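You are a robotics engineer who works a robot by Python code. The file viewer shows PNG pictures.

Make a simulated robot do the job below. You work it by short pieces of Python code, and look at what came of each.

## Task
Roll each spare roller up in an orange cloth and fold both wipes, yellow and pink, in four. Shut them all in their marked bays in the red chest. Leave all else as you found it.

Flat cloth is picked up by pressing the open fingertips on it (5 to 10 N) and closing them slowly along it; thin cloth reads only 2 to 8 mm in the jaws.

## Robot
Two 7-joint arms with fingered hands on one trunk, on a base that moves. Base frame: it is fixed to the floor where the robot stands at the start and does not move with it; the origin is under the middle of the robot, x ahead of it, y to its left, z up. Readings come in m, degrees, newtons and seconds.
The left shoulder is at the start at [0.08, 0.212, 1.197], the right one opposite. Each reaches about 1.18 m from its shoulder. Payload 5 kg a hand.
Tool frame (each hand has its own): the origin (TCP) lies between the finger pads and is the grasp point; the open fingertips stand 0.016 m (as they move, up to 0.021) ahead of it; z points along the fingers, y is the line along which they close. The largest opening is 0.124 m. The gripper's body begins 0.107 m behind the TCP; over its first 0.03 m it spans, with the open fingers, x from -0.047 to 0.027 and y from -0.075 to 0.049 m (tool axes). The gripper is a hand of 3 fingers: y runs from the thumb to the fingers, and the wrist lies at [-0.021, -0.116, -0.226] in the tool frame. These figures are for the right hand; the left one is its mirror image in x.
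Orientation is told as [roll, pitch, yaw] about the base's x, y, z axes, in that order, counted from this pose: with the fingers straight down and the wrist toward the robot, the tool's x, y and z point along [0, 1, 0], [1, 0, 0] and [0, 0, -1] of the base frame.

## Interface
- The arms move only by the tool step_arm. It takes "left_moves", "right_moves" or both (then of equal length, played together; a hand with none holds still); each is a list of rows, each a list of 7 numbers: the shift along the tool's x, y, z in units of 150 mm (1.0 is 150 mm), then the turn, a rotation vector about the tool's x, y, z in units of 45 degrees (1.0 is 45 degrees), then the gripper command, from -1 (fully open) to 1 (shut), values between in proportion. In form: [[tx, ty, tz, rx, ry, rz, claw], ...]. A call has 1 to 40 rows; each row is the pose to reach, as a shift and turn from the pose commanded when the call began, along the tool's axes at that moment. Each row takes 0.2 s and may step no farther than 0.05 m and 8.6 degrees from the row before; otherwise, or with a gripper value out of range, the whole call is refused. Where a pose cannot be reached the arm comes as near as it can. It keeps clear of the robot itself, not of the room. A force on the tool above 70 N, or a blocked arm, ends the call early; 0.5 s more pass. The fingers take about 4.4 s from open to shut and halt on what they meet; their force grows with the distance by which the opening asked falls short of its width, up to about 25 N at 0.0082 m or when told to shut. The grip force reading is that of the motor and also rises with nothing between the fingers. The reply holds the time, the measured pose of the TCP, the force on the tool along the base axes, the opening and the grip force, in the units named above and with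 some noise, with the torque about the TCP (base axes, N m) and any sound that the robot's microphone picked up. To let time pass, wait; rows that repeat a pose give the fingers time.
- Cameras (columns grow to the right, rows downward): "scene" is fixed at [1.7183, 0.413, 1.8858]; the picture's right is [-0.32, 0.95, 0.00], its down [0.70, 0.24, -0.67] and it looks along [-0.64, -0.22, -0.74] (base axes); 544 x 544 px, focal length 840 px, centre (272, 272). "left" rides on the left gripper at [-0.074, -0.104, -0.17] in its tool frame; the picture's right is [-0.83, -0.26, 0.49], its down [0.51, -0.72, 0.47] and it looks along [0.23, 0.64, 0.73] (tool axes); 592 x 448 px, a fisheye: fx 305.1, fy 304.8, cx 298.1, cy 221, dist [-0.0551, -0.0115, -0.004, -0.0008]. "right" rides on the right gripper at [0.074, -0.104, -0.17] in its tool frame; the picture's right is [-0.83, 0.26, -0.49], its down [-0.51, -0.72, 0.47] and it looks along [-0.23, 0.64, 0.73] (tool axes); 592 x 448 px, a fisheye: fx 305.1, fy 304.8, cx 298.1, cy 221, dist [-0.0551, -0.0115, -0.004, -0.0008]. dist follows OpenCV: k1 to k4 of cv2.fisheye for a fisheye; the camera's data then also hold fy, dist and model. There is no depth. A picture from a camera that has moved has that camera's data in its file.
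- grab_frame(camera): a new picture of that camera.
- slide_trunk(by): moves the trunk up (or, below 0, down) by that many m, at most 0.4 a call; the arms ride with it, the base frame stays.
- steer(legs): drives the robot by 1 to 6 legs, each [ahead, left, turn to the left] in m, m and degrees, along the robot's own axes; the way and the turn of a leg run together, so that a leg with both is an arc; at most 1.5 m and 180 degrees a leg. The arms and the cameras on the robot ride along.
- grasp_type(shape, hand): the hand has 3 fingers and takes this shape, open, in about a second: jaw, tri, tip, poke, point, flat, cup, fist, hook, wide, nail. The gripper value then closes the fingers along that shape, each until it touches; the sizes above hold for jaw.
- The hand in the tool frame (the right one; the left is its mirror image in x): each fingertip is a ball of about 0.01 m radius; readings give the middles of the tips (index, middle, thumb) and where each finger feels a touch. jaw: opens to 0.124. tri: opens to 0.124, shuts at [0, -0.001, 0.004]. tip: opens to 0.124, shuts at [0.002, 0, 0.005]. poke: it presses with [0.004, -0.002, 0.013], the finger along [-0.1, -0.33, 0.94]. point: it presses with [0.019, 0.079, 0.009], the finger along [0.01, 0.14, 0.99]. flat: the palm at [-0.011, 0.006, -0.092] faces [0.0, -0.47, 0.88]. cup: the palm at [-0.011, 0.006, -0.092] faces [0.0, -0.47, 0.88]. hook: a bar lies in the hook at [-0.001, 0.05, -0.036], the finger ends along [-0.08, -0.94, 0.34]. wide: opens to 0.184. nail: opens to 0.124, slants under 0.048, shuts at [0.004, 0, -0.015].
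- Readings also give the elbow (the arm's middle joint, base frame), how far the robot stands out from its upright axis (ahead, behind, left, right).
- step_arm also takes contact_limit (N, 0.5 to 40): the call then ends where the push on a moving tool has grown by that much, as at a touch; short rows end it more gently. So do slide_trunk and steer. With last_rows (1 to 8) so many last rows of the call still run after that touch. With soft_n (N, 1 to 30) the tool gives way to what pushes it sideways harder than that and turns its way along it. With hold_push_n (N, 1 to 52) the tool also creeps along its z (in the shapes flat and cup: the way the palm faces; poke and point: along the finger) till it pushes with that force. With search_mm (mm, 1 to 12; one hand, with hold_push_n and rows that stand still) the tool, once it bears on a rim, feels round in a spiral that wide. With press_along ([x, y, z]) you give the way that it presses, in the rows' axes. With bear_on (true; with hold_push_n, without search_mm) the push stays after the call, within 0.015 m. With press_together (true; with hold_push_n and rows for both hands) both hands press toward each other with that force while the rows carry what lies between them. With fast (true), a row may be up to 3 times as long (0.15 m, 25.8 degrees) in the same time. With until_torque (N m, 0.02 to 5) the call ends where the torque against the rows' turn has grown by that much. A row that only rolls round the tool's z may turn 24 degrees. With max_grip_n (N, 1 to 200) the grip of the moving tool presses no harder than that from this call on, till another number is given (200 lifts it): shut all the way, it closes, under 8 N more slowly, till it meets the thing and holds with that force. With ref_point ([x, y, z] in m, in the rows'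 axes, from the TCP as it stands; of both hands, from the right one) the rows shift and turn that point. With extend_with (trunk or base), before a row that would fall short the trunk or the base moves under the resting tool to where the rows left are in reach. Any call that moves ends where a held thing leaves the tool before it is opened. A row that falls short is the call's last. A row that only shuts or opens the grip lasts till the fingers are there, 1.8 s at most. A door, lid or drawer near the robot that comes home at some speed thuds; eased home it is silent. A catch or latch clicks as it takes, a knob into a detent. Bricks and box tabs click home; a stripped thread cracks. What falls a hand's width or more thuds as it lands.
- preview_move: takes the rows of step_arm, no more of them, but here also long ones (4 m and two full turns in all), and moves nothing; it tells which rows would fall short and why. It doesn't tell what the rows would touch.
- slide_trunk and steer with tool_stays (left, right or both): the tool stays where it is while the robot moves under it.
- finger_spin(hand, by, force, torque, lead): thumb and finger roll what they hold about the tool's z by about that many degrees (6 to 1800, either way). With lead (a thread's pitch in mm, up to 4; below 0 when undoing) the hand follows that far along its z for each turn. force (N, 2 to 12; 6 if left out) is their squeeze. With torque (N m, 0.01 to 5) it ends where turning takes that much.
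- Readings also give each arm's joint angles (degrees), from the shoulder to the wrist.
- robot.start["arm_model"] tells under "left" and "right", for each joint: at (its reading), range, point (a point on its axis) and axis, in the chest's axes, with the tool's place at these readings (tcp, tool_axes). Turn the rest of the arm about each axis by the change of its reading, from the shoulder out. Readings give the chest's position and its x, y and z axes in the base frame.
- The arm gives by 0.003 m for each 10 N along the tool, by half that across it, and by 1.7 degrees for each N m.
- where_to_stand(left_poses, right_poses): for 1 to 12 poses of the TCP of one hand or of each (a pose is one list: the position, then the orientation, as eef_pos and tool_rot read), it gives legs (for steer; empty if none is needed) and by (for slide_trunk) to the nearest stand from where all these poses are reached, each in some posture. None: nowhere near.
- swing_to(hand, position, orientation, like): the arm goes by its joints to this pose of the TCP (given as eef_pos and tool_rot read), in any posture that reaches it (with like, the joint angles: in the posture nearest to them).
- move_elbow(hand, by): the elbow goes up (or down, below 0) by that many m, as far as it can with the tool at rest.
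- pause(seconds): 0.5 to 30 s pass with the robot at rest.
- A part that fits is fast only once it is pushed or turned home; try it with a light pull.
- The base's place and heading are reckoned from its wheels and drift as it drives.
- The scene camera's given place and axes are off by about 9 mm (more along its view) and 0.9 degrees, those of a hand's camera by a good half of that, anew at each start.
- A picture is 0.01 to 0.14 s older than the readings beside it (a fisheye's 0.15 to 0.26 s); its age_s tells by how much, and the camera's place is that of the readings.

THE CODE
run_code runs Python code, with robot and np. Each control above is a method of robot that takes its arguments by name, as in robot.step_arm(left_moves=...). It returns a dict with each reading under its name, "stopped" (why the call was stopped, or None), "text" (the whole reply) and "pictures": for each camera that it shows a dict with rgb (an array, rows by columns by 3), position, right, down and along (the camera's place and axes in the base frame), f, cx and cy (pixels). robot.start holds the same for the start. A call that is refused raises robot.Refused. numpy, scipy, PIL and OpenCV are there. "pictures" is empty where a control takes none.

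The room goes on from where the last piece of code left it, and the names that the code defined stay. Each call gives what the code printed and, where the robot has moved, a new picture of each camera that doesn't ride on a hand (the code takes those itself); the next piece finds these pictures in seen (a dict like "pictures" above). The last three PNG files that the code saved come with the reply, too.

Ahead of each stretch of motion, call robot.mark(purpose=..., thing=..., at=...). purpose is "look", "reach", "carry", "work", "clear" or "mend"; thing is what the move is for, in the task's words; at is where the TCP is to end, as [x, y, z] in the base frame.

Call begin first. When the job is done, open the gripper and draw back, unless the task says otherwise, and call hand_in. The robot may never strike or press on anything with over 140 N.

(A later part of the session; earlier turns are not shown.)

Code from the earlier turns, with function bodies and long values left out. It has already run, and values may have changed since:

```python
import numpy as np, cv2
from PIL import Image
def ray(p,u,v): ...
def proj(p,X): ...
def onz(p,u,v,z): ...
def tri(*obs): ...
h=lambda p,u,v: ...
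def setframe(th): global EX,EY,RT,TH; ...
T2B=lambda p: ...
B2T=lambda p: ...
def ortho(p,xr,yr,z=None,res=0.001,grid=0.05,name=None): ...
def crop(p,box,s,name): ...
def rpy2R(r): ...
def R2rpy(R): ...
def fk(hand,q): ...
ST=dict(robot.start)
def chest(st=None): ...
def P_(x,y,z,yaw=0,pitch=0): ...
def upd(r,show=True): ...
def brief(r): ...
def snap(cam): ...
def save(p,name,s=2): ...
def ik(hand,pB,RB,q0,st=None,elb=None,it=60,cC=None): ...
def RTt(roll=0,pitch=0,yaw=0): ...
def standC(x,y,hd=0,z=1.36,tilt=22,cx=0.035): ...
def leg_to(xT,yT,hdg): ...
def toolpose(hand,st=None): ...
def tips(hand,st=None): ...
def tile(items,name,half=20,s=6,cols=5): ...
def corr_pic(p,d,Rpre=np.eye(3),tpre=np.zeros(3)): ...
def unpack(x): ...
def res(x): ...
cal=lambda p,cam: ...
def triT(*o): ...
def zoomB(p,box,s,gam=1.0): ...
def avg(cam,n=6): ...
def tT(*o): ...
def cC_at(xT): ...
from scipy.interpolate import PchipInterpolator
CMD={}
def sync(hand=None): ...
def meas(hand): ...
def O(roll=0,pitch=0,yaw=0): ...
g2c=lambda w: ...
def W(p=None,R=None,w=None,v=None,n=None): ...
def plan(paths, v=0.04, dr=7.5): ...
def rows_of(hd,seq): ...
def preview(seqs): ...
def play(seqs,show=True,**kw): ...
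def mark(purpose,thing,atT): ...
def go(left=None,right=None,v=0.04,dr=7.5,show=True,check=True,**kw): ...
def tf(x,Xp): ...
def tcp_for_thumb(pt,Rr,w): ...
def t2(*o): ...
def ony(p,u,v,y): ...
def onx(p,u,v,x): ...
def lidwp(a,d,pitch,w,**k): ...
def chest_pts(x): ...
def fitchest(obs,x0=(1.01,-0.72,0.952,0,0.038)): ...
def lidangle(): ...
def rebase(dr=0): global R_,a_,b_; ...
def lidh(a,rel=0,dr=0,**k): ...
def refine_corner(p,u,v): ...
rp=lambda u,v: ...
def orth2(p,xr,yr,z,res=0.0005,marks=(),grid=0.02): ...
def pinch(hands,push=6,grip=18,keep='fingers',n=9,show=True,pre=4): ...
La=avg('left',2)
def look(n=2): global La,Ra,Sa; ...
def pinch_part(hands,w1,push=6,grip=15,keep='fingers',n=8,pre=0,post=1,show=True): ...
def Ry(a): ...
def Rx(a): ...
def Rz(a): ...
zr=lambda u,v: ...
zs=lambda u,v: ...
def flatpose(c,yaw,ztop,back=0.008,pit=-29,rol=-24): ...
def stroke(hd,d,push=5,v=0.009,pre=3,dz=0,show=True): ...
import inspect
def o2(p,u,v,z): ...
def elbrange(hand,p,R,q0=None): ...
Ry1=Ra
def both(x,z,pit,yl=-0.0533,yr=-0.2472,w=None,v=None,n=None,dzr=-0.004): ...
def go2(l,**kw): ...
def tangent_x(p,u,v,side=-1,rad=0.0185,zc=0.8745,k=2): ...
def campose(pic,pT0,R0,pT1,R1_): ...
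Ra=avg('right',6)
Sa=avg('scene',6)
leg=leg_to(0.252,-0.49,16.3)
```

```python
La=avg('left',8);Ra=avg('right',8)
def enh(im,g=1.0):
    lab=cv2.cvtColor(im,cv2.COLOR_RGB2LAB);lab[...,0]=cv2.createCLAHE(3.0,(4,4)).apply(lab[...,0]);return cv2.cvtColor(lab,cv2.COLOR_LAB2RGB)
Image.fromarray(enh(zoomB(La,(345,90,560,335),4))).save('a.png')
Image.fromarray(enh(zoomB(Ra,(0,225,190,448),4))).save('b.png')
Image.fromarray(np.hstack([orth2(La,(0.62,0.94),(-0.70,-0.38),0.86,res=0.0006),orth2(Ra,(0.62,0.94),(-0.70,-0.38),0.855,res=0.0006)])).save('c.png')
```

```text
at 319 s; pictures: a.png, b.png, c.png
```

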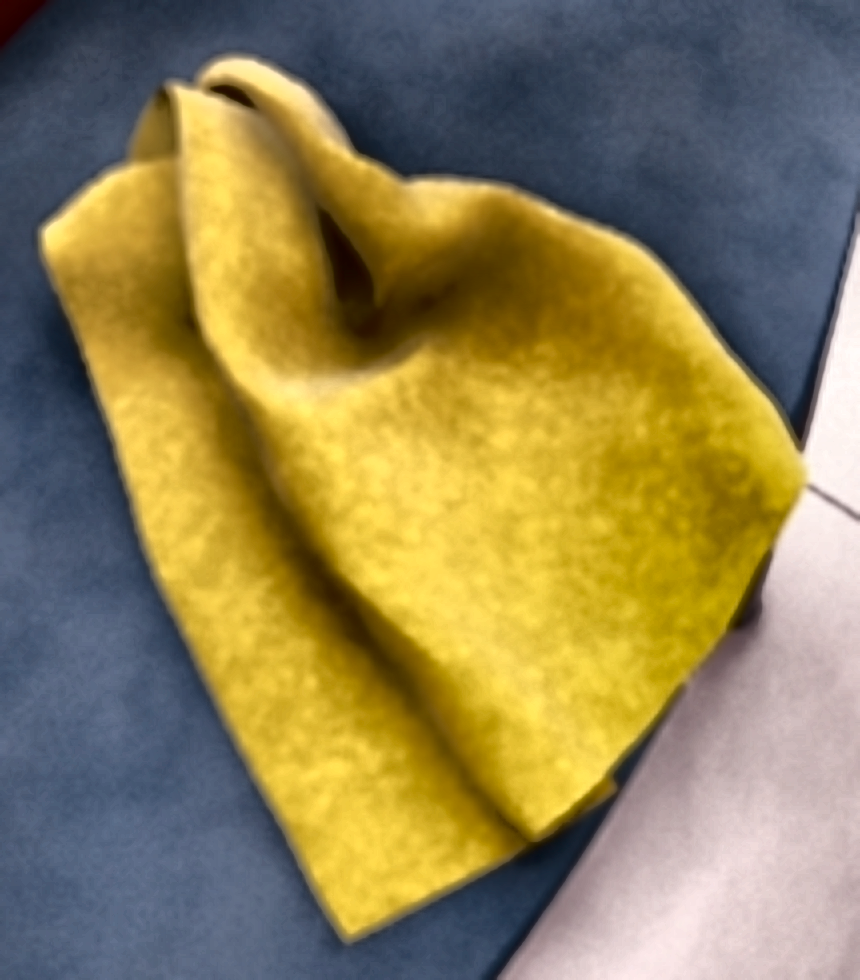

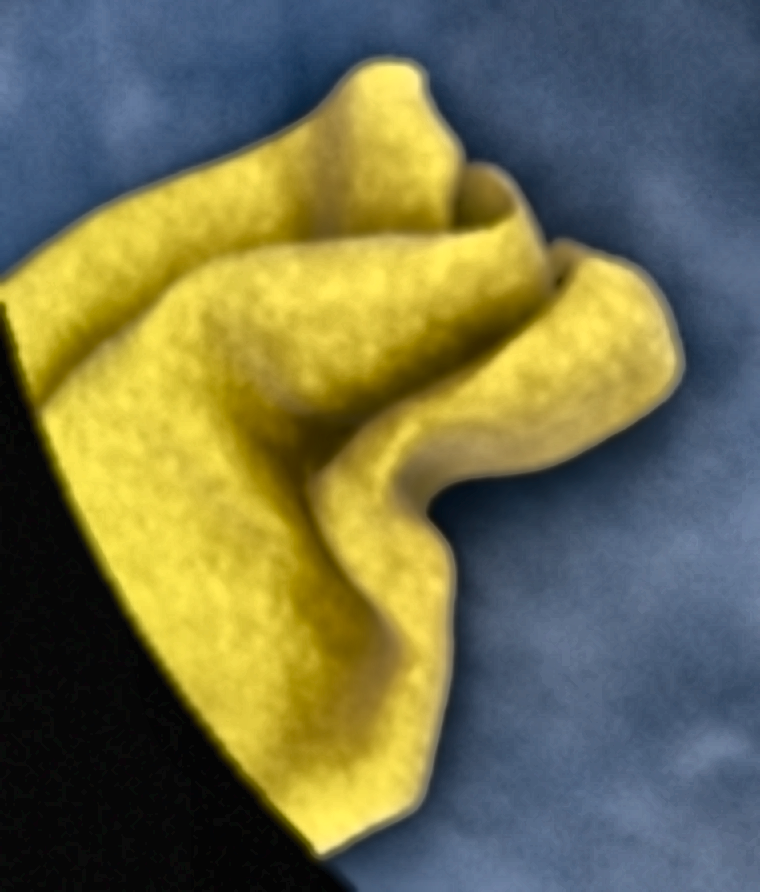

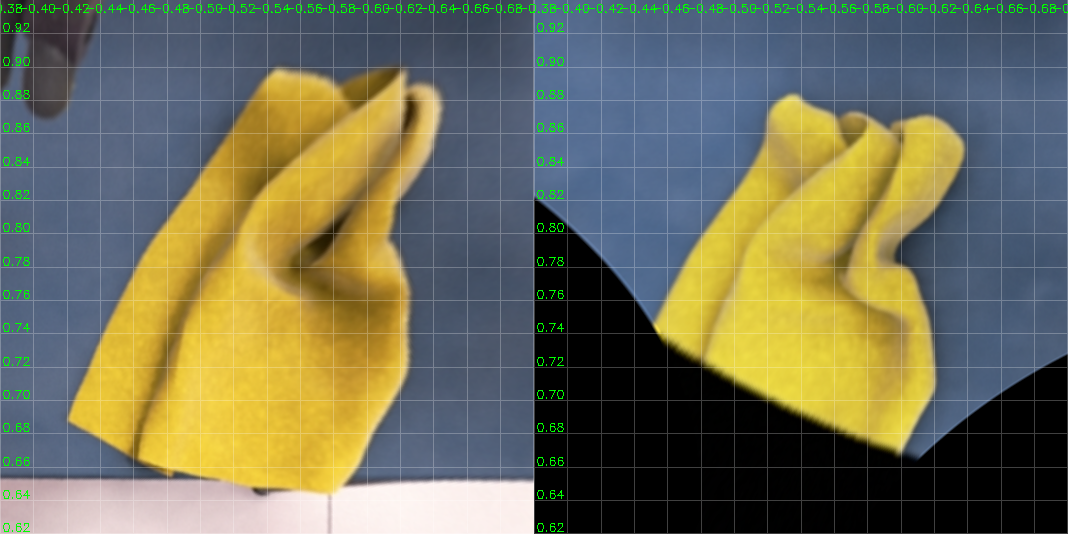

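```python
Ra_=Rz(-29)@O(0,-1,0)
def dragrows(keys,n):
    # keys: list of (x,y,yaw); z and pitch from CMD
    z=CMD_z;t=np.linspace(0,1,len(keys));f=np.linspace(0,1,n+1)[1:];f=0.5*f+0.5*f*f*(3-2*f)
    K=PchipInterpolator(t,np.array(keys))(f)
    return [(np.array([k[0],k[1],z]),Rz(k[2])@O(0,-1,0),0.124) for k in K]
CMD_z=0.872
for p,yw in [((0.766,-0.482),-29),((0.70,-0.48),-87),((0.93,-0.35),-87)]:
    elbrange('left',(p[0],p[1],0.872),Rz(yw)@O(0,-1,0))
mark('reach','yellow wipe',(0.766,-0.482,0.872))
r=go(left=[W((0.767,-0.465,0.93),Ra_,w=0.11,n=8),W((0.768,-0.478,0.895),Ra_,w=0.124,n=3),W((0.766,-0.482,0.879),Ra_,n=2)])
look()
Image.fromarray(orth2(La,(0.62,0.94),(-0.70,-0.38),0.858,res=0.0004,marks=[B2T(t)[:2] for t in tips('left')])).save('c.png')
print([np.round(B2T(t),3) for t in tips('left')])
```

```text
left (0.766, -0.482, 0.872) elb[ 0.34 -0.19  0.89] err0 mg19(j4) | elb[ 0.46 -0.03  0.99] err0 mg19(j4) | elb[0.52 0.01 1.06] err0 mg19(j4) | elb[0.58 0.02 1.15] err0 mg19(j4)
left (0.7, -0.48, 0.872) elb[ 0.35 -0.23  0.89] err0 mg12(j6) | elb[ 0.44 -0.03  0.99] err0 mg23(j4) | elb[0.51 0.03 1.08] err0 mg23(j4) | elb[0.57 0.05 1.17] err0 mg23(j4)
left (0.93, -0.35, 0.872) elb[ 0.53 -0.27  0.95] err0 mg5(j6) | elb[ 0.54 -0.08  1.01] err0 mg28(j6) | elb[0.57 0.   1.1 ] err0 mg46(j6) | elb[0.6  0.03 1.2 ] err0 mg58(j4)
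t=321.6 stopped=None
 left: T[ 0.7654 -0.4815  0.8796] rpyT[  0.2  -0.9 -28.9] F_T[ 0.1 -0.6  0.6] w=0.1185 gf=0.1 elbT[ 0.404 -0.094  0.937] q=[25.5, 25.8, -38.4, 125.2, 17.6, -80.8, 21.0]
 right: T[ 0.88   -0.7097  0.99  ] rpyT[-0.2 -0.1 -0.1] F_T[-0.2  0.2  0.1] w=0.0594 gf=0.1 elbT[ 0.491 -1.072  1.141] q=[53.0, 53.2, -50.0, 121.6, 35.0, -80.3, 55.2]
  | left joints allow a turn about the tool's z of: [230.0, -110.0]
  | stops so far: 2
   left meas-cmd mm [-0.6  0.5  0.6] deg 0.2 rows 13
[array([ 0.823, -0.524,  0.877]), array([ 0.835, -0.502,  0.876]), array([ 0.701, -0.447,  0.876])]
at 322 s; pictures: scene, a.png, b.png, c.png
```

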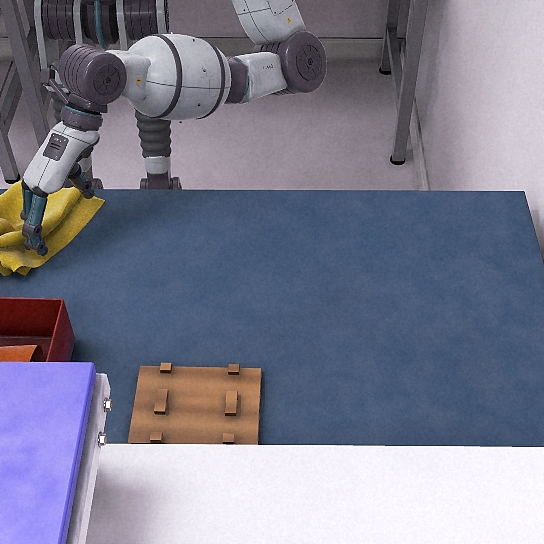

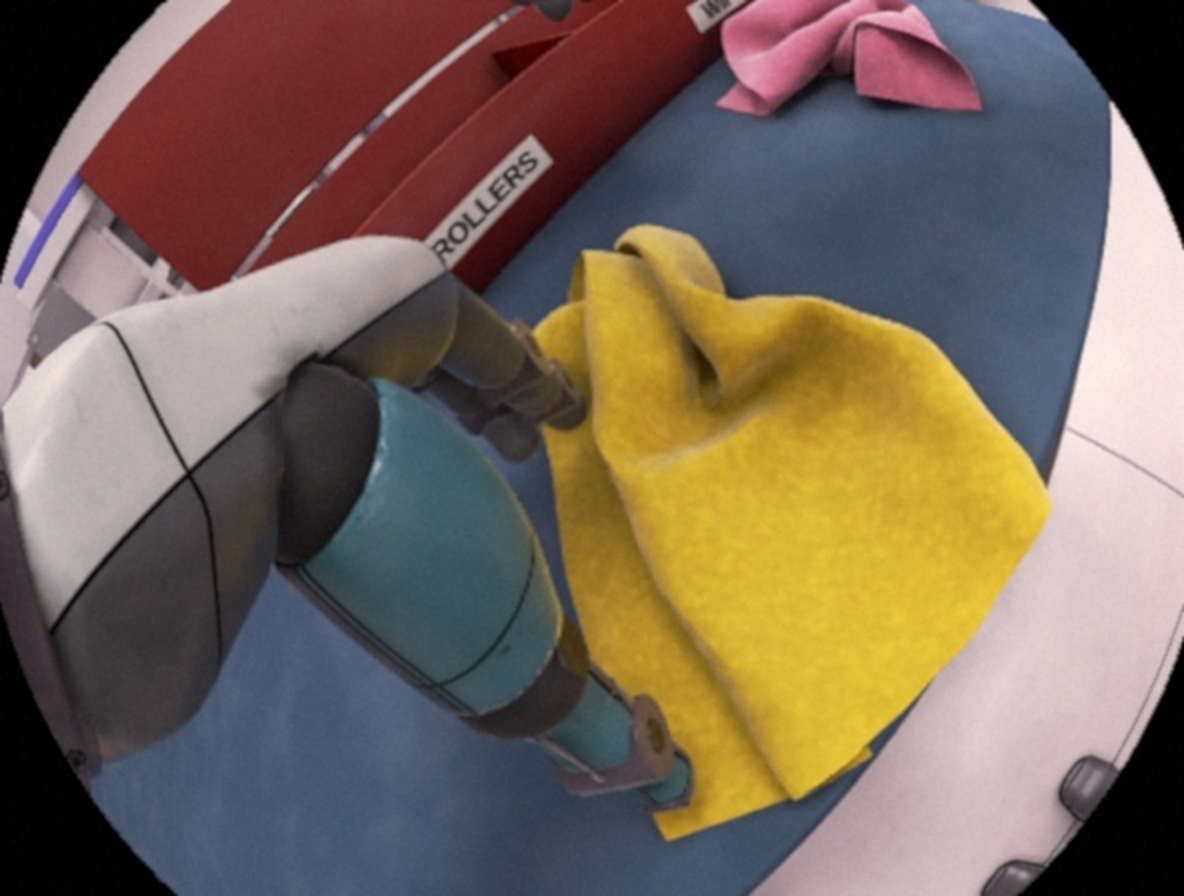

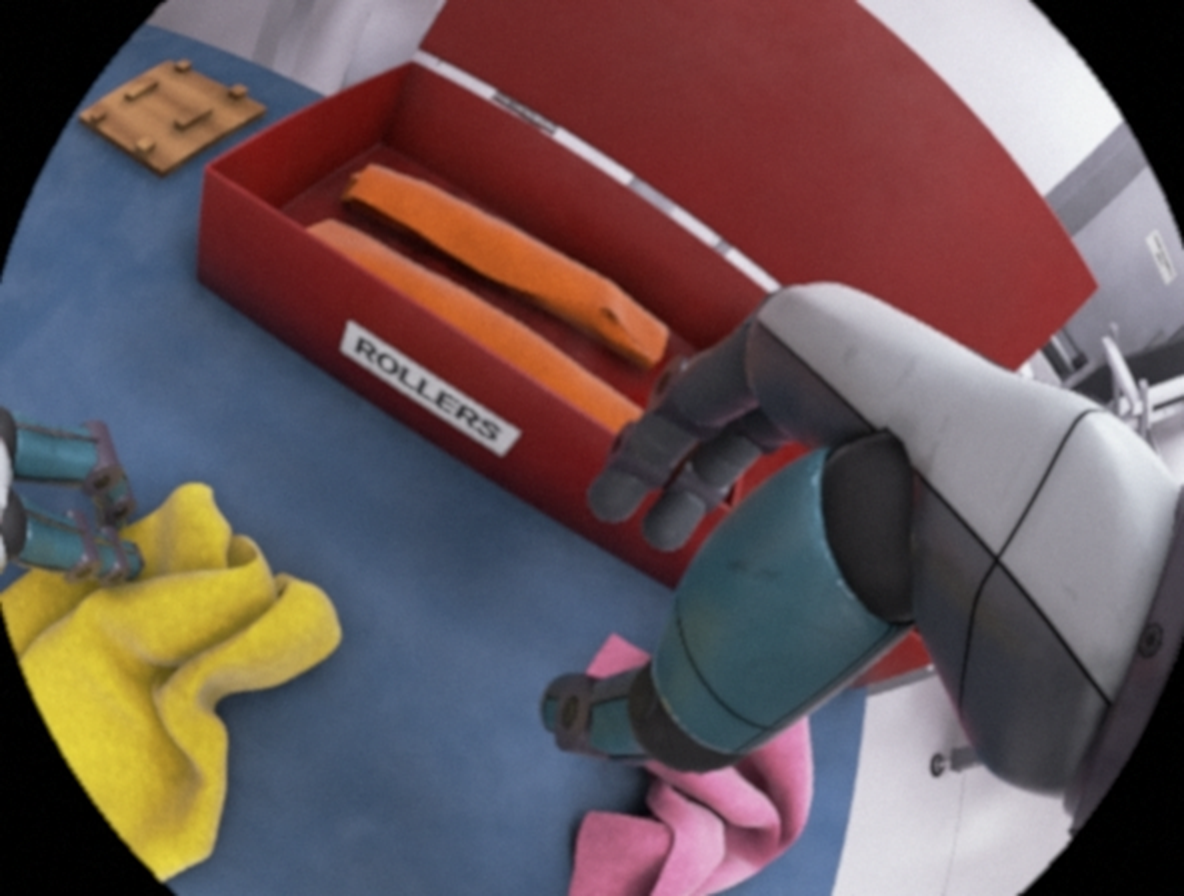

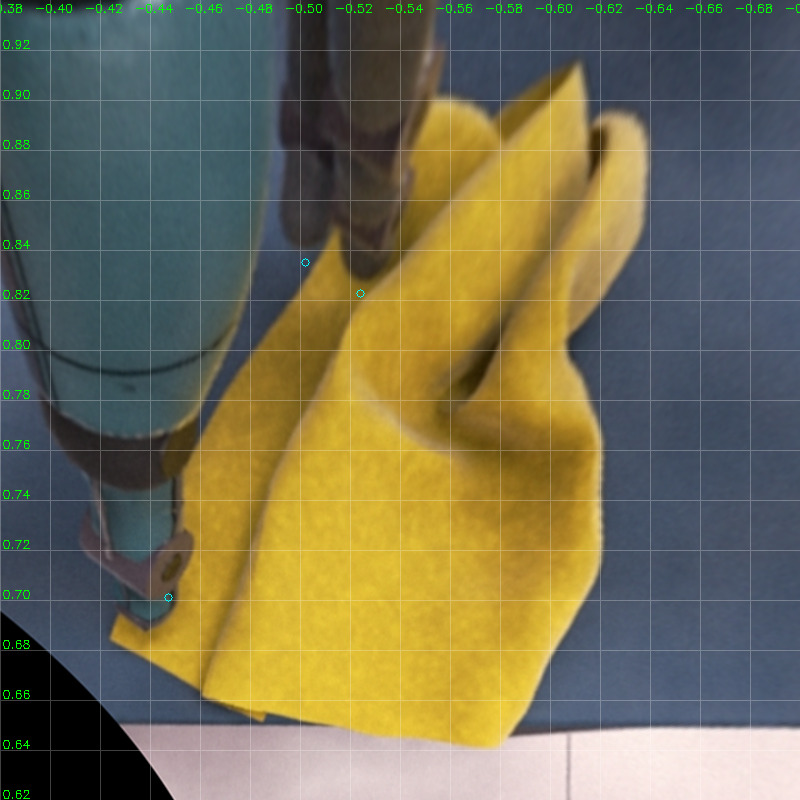

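```python
mark('work','yellow wipe',(0.696,-0.47,0.87))
CMD_z=0.873
s=[(np.array([0.766,-0.482,CMD_z]),Ra_,0.124)]*5+dragrows([(0.766,-0.482,-29),(0.738,-0.478,-58),(0.696,-0.47,-87)],16)
print(preview({'left':s})[:60])
r=play({'left':s},True,hold_push_n=6)
look()
```

```text
every row is in reach
left fingertips at the last pose, as n
t=326.2 stopped=None
 left: T[ 0.6964 -0.4703  0.8654] rpyT[ -0.1  -0.8 -86.9] F_T[ 1.  -0.8  6.5] w=0.1149 gf=0.1 elbT[0.452 0.    1.013] q=[35.7, 39.2, -47.5, 120.6, 64.0, -70.3, -31.3]
 right: T[ 0.8799 -0.7097  0.9904] rpyT[-0.2 -0.1 -0.1] F_T[0.1 0.3 0.1] w=0.0594 gf=0.0 elbT[ 0.492 -1.072  1.141] q=[53.0, 53.2, -50.0, 121.6, 35.0, -80.3, 55.2]
  | left joints allow a turn about the tool's z of: [190.0, -140.0]
  | stops so far: 2
   left meas-cmd mm [0. 0. 0.] deg 0.0 rows 21
at 327 s; pictures: scene, a.png, b.png
```

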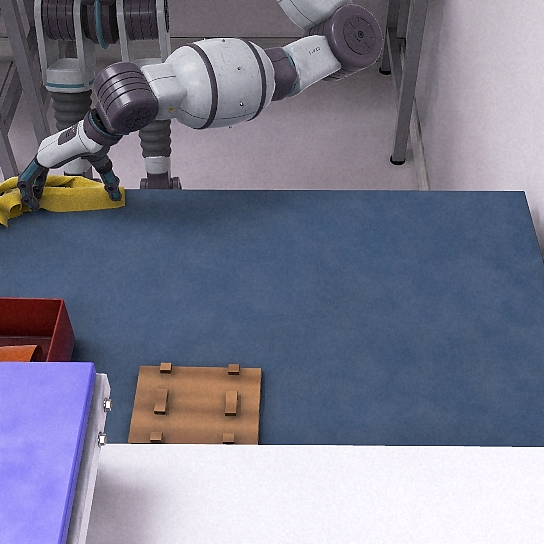

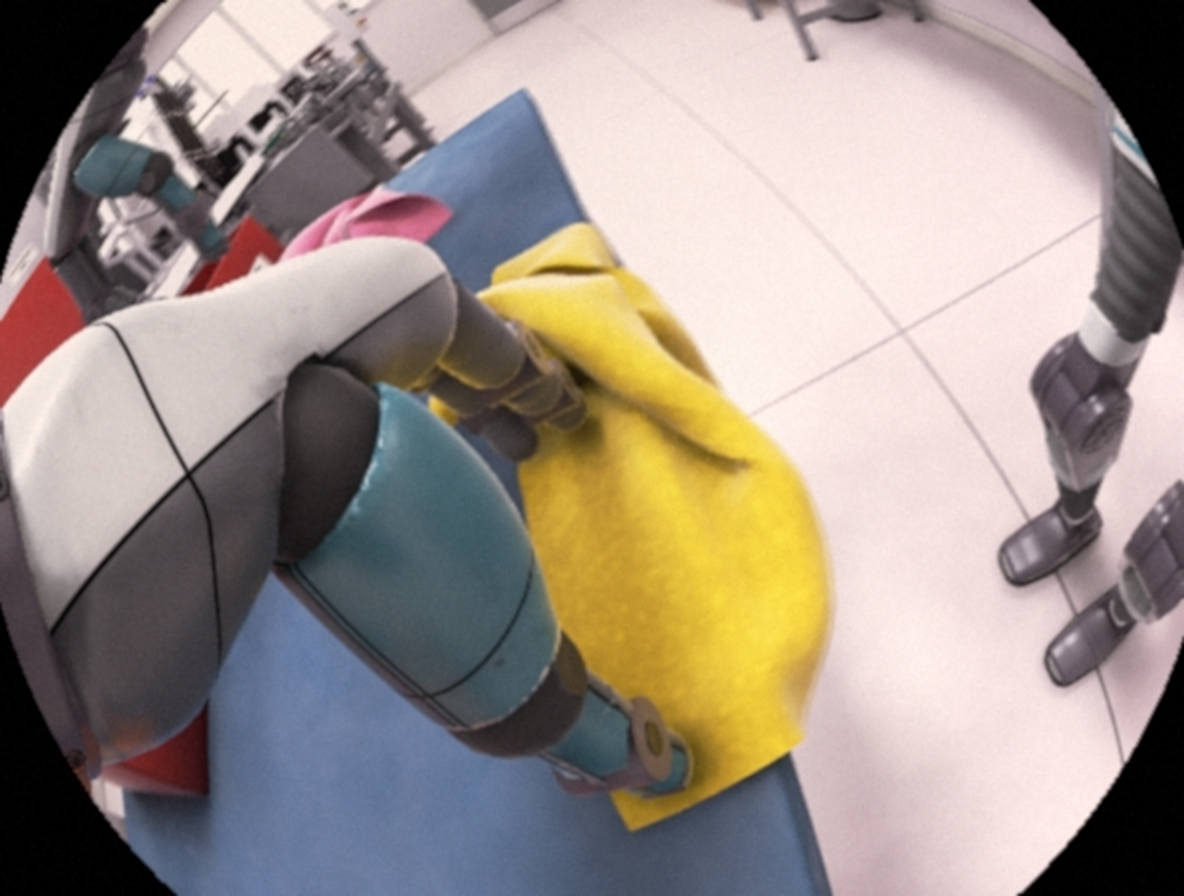

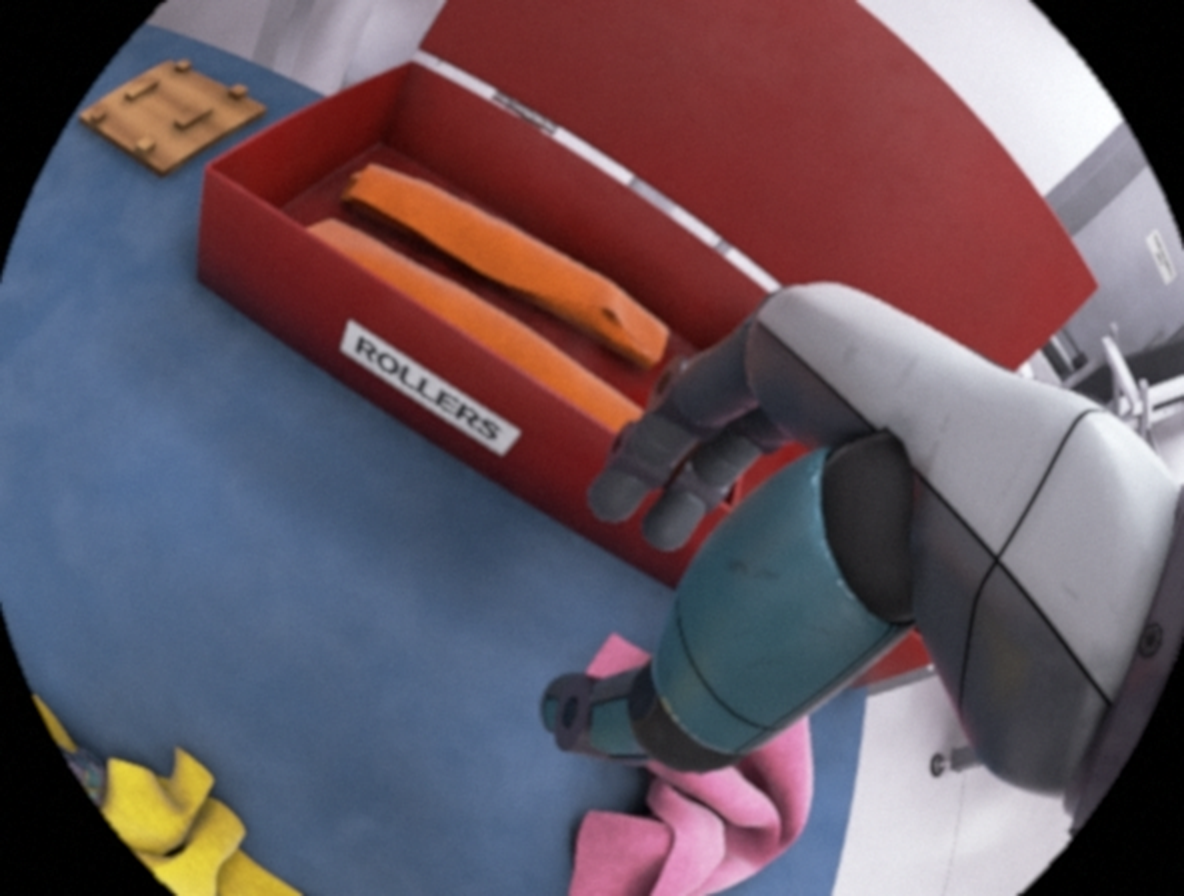

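```python
La=avg('left',4);Ra=avg('right',4);Sa=avg('scene',3)
Image.fromarray(np.hstack([orth2(La,(0.56,0.80),(-0.74,-0.36),0.86,res=0.0006,marks=[B2T(t)[:2] for t in tips('left')]),orth2(Ra,(0.56,0.80),(-0.74,-0.50),0.855,res=0.0006)])).save('c.png')
Image.fromarray(enh(zoomB(Ra,(10,335,170,448),6))).save('b.png')
Image.fromarray(enh(zoomB(Sa,(0,150,140,240),7))).save('a.png')
```

```text
at 331 s; pictures: c.png, b.png, a.png
```

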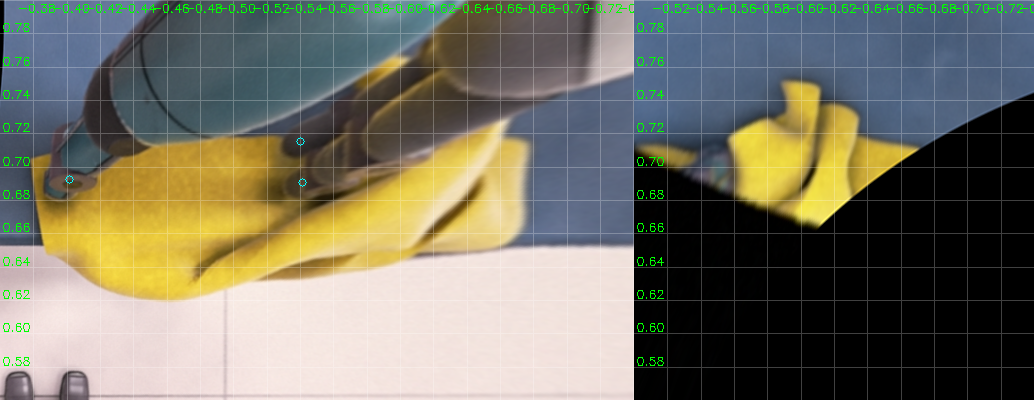

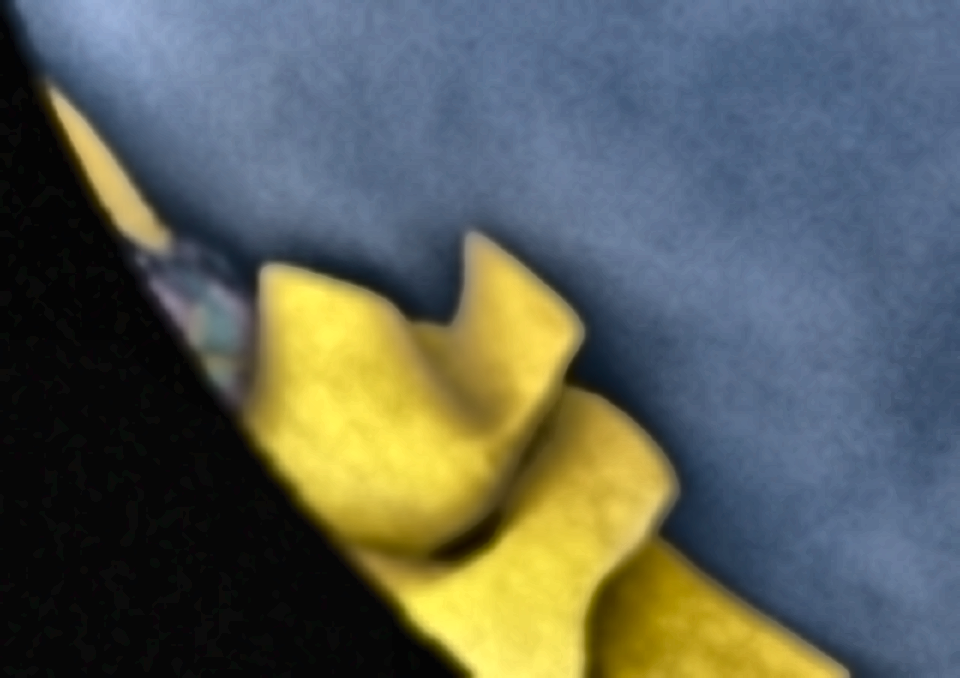

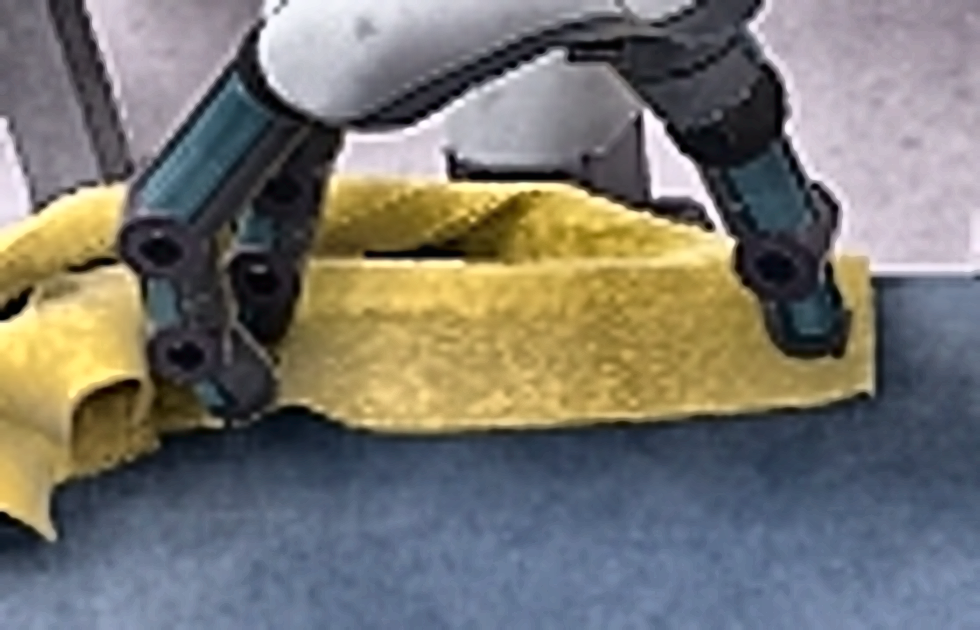

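```python
mark('work','yellow wipe',(0.69,-0.29,0.87))
CMD_z=CMD['left'][0][2]
s=dragrows([(0.6964,-0.4703,-87),(0.692,-0.38,-88),(0.690,-0.29,-89)],13)
print(preview({'left':s})[:60])
r=play({'left':s},True,hold_push_n=6)
look()
```

```text
every row is in reach
left fingertips at the last pose, as n
t=334.5 stopped=None
 left: T[ 0.6898 -0.2902  0.8664] rpyT[  0.2  -0.8 -88.9] F_T[-0.5 -1.9  7. ] w=0.1137 gf=0.2 elbT[0.374 0.119 1.113] q=[27.9, 59.3, -37.9, 120.1, 83.6, -63.5, -51.1]
 right: T[ 0.8798 -0.71    0.9901] rpyT[-0.1 -0.1 -0.1] F_T[ 0.   0.1 -0.2] w=0.0594 gf=0.1 elbT[ 0.491 -1.072  1.141] q=[53.0, 53.2, -50.0, 121.6, 35.0, -80.3, 55.2]
  | left joints allow a turn about the tool's z of: [170.0, -160.0]
  | stops so far: 2
   left meas-cmd mm [0. 0. 0.] deg 0.0 rows 13
at 336 s; pictures: scene, a.png, b.png
```

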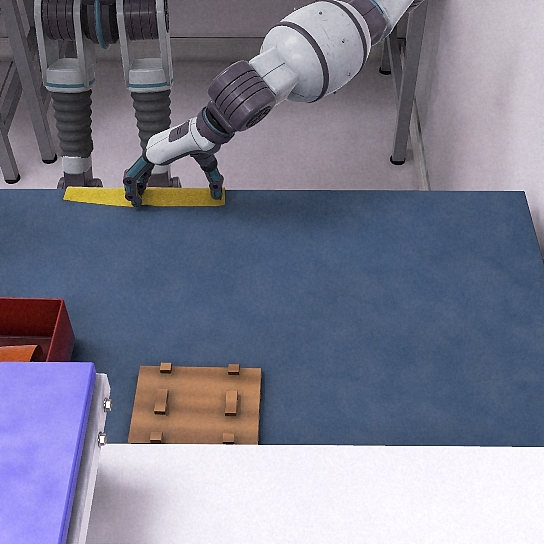

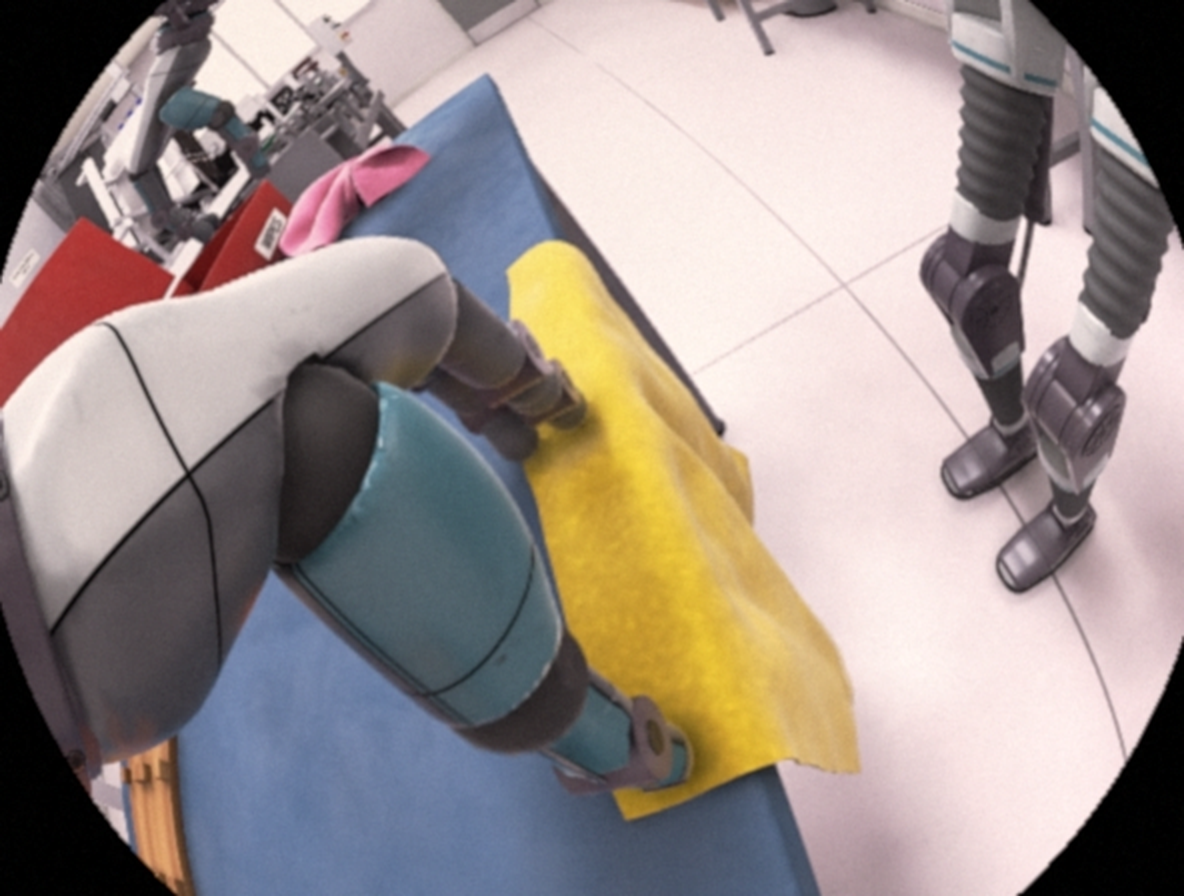

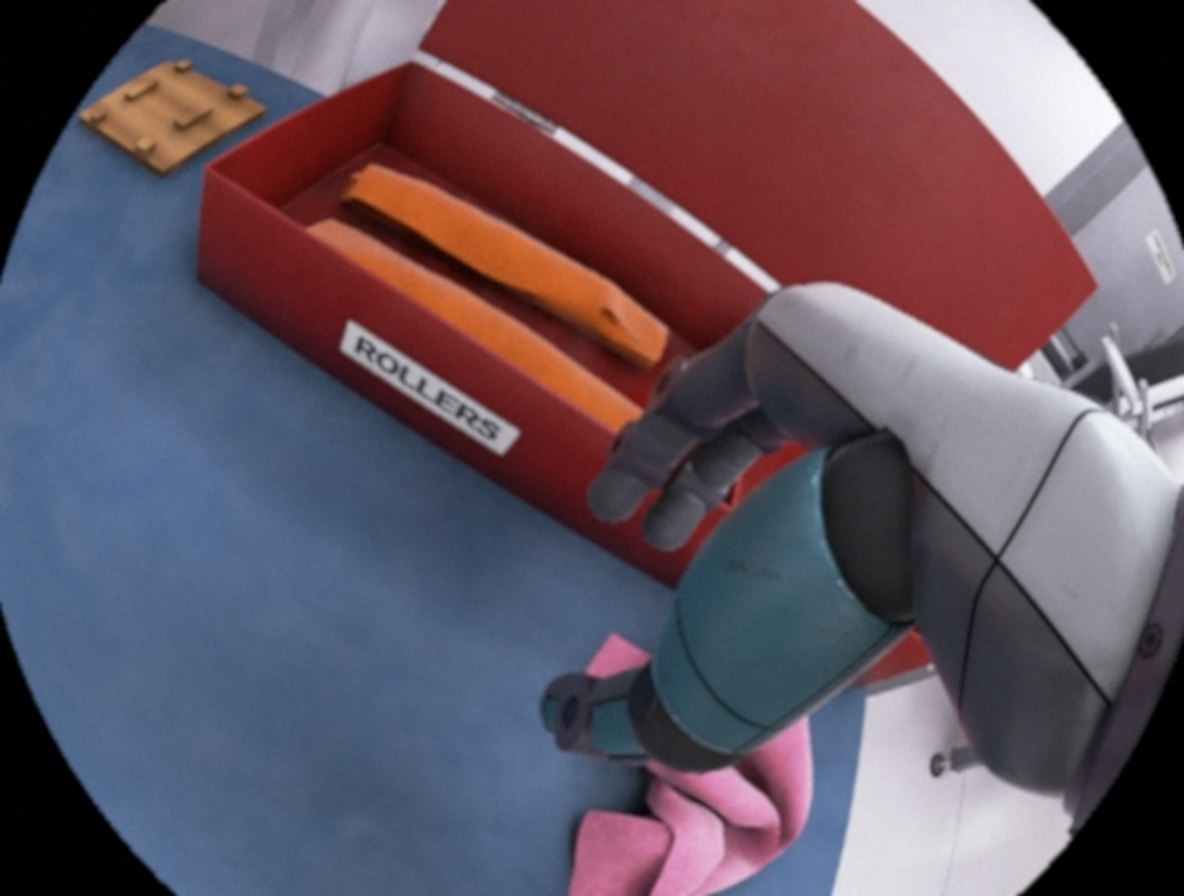

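```python
mark('work','yellow wipe',(0.965,-0.23,0.87))
CMD_z=CMD['left'][0][2]
s=dragrows([(0.690,-0.29,-89),(0.83,-0.255,-88),(0.965,-0.23,-88)],24)
print(preview({'left':s})[:60])
r=play({'left':s},True,hold_push_n=6)
look()
Image.fromarray(orth2(Sa,(0.62,1.06),(-0.54,-0.08),0.858,res=0.0005,grid=0.05)).save('b.png')
```

```text
every row is in reach
left fingertips at the last pose, as n
t=341.2 stopped=None
 left: T[ 0.9655 -0.2304  0.8674] rpyT[  0.2  -1.2 -88.1] F_T[-1.2  0.1  6.8] w=0.1116 gf=0.1 elbT[0.553 0.001 1.09 ] q=[54.1, 39.0, -39.9, 74.3, 88.2, -79.9, -72.4]
 right: T[ 0.8796 -0.7097  0.9903] rpyT[-0.2 -0.1 -0.1] F_T[ 0.1  0.2 -0.3] w=0.0594 gf=0.0 elbT[ 0.492 -1.072  1.141] q=[53.0, 53.2, -50.0, 121.6, 35.0, -80.3, 55.2]
  | left joints allow a turn about the tool's z of: [110.0, -290.0]
  | stops so far: 2
   left meas-cmd mm [0. 0. 0.] deg 0.0 rows 24
at 342 s; pictures: scene, a.png, b.png
```

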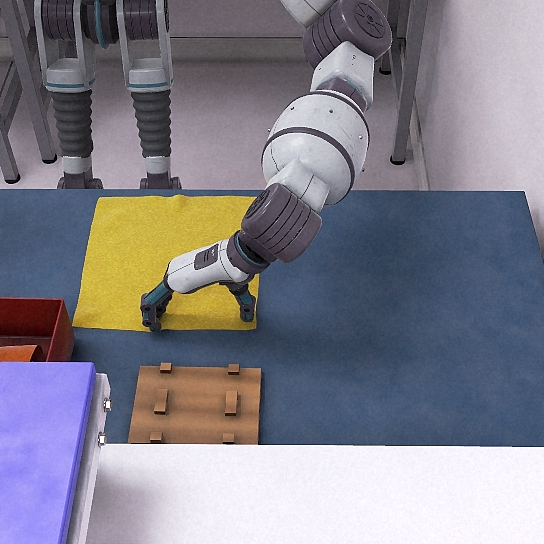

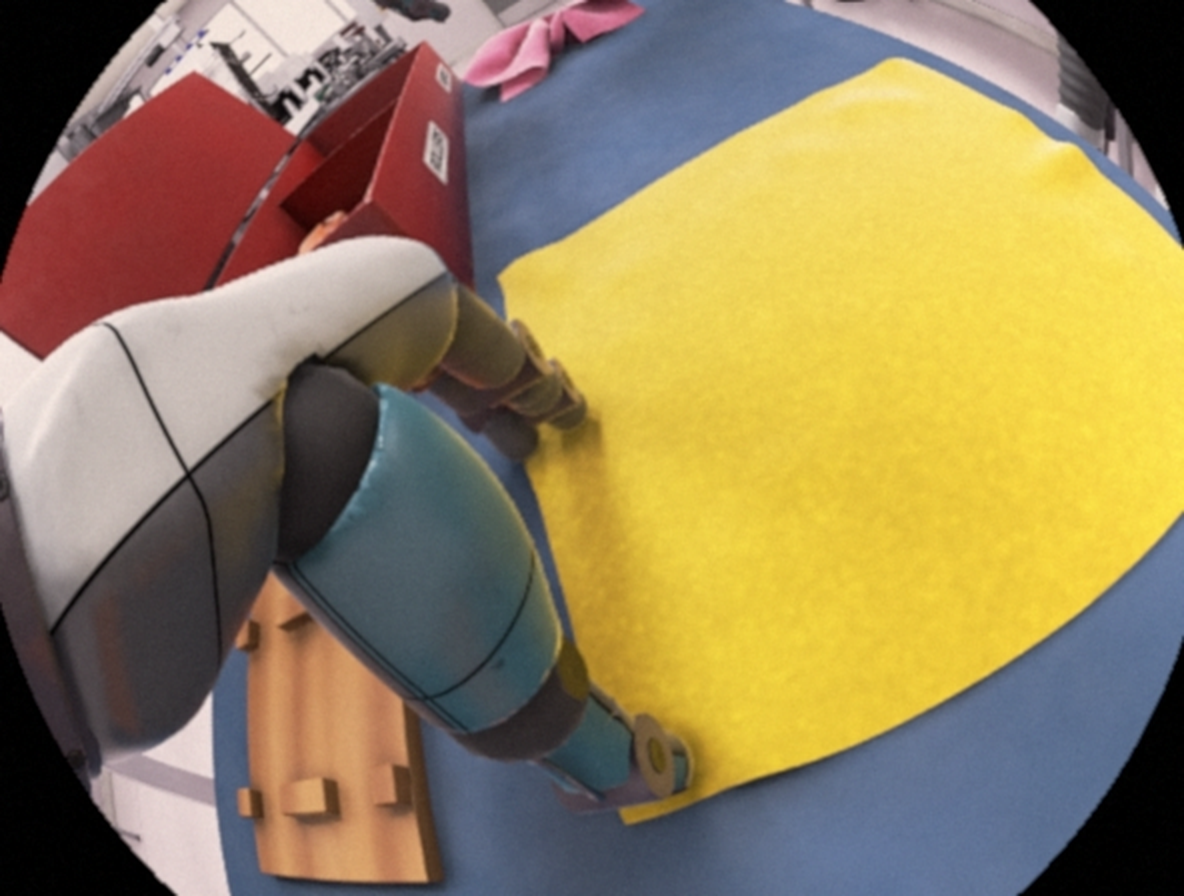

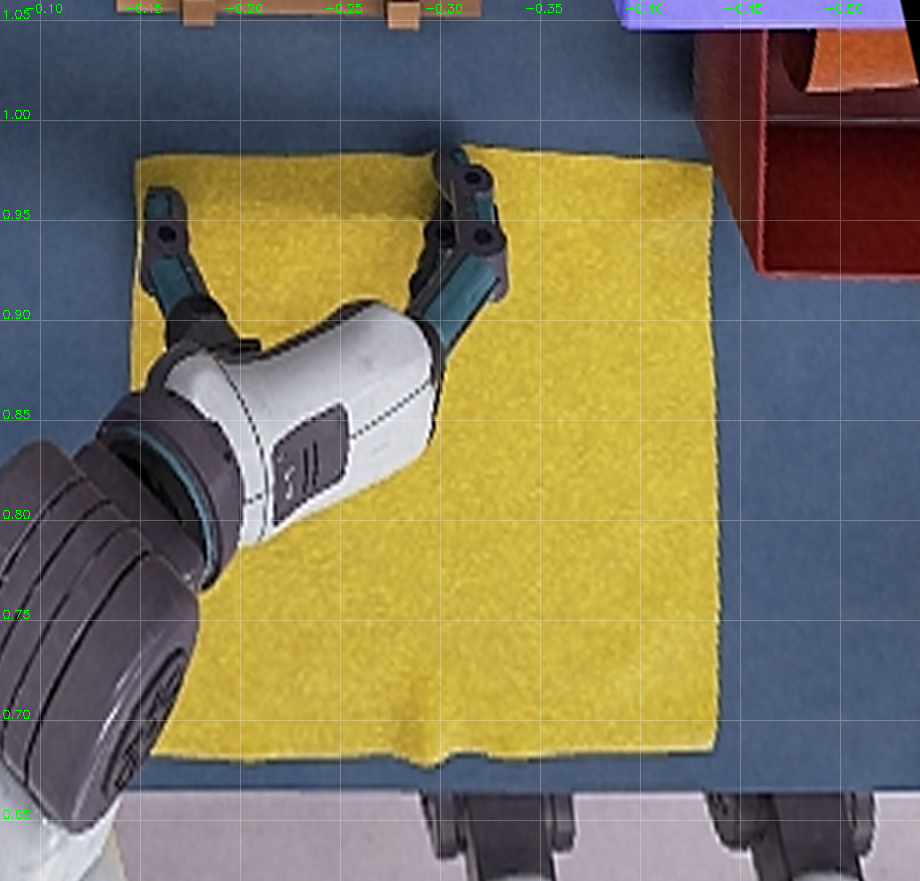

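```python
mark('reach','middle line of the yellow wipe',(0.832,-0.183,0.873))
Rq=O(0,-1,0)
r=go(left=[W((0.963,-0.229,0.895),Rz(-86)@Rq,v=0.015),W((0.90,-0.20,0.92),Rz(-45)@Rq,w=0.09),W((0.836,-0.183,0.91),Rq,w=0.06),W((0.832,-0.183,0.880),Rq,v=0.012)],
     right=[W((0.875,-0.67,0.985),None),W((0.85,-0.54,0.95),Rq),W((0.834,-0.41,0.91),Rq),W((0.832,-0.403,0.876),Rq)])
look(3)
def edges_mid(p,ys,z,xr=(0.64,1.04),res=0.0005,col='y'):
    im=ortho(p,xr,(min(ys)-0.001,max(ys)+0.001),z=z,res=res,grid=0).astype(float)
    sc=(im[...,0]+im[...,1])/2-im[...,2] if col=='y' else im[...,0]-im[...,1]
    out=[]
    for y in ys:
        c=sc[:,int((max(ys)+0.001-y)/res)];th=(np.percentile(c,80)+np.percentile(c,3))/2;idx=np.where(c>th)[0]
        out.append((y,round(xr[1]-idx.max()*res,4),round(xr[1]-idx.min()*res,4)))
    return out
print('scene',edges_mid(Sa,[-0.16,-0.25,-0.33,-0.425],0.858))
print('left',edges_mid(La,[-0.23,-0.27,-0.33],0.858));print('right',edges_mid(Ra,[-0.26,-0.32,-0.36],0.853))
for hd in('left','right'): print([np.round(B2T(t),4) for t in tips(hd)])
im=zoomB(Sa,(60,180,280,340),5)
for hd,dz in(('left',0),('right',0.005)):
    for t in tips(hd):
        u,v=proj(Sa,t+[0,0,dz]);cv2.circle(im,(int((u-60+.5)*5),int((v-180+.5)*5)),int(0.01*840/1.3*5),(255,0,0),1)
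Image.fromarray(im).save('c.png')
```

```text
t=346.2 stopped=None
 left: T[ 0.8322 -0.1826  0.8776] rpyT[-0.4 -0.8 -0.2] F_T[ 0.2 -0.2  0.8] w=0.0597 gf=0.1 elbT[0.351 0.095 1.07 ] q=[20.8, 53.5, -24.9, 120.0, 28.0, -67.5, 42.1]
 right: T[ 0.8323 -0.4024  0.8764] rpyT[ 0.2 -1.  -0.2] F_T[-0.   0.2  0. ] w=0.0594 gf=0.1 elbT[ 0.581 -0.839  1.015] q=[52.4, 20.1, -68.6, 110.9, 9.3, -92.7, 70.3]
  | left joints allow a turn about the tool's z of: [220.0, -70.0]
  | right joints allow a turn about the tool's z of: [30.0, -250.0]
  | stops so far: 2
   left meas-cmd mm [ 0.2  0.4 -2.4] deg 0.5 rows 16
   right meas-cmd mm [0.3 0.6 0.4] deg 0.3 rows 16
scene [(-0.16, np.float64(0.7455), np.float64(0.982)), (-0.25, np.float64(0.6825), np.float64(0.9825)), (-0.33, np.float64(0.6825), np.float64(0.985)), (-0.425, np.float64(0.772), np.float64(0.9785))]
left [(-0.23, np.float64(0.6865), np.float64(0.975)), (-0.27, np.float64(0.679), np.float64(0.976)), (-0.33, np.float64(0.685), np.float64(0.9775))]
right [(-0.26, np.float64(0.681), np.float64(0.9775)), (-0.32, np.float64(0.6795), np.float64(0.9805)), (-0.36, np.float64(0.696), np.float64(0.977))]
[array([ 0.8714, -0.1905,  0.8739]), array([ 0.8732, -0.1672,  0.873 ]), array([ 0.7908, -0.1833,  0.8728])]
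[array([ 0.8722, -0.394 ,  0.8719]), array([ 0.8719, -0.4186,  0.8721]), array([ 0.7916, -0.4024,  0.8717])]
at 346 s; pictures: scene, a.png, b.png, c.png
```

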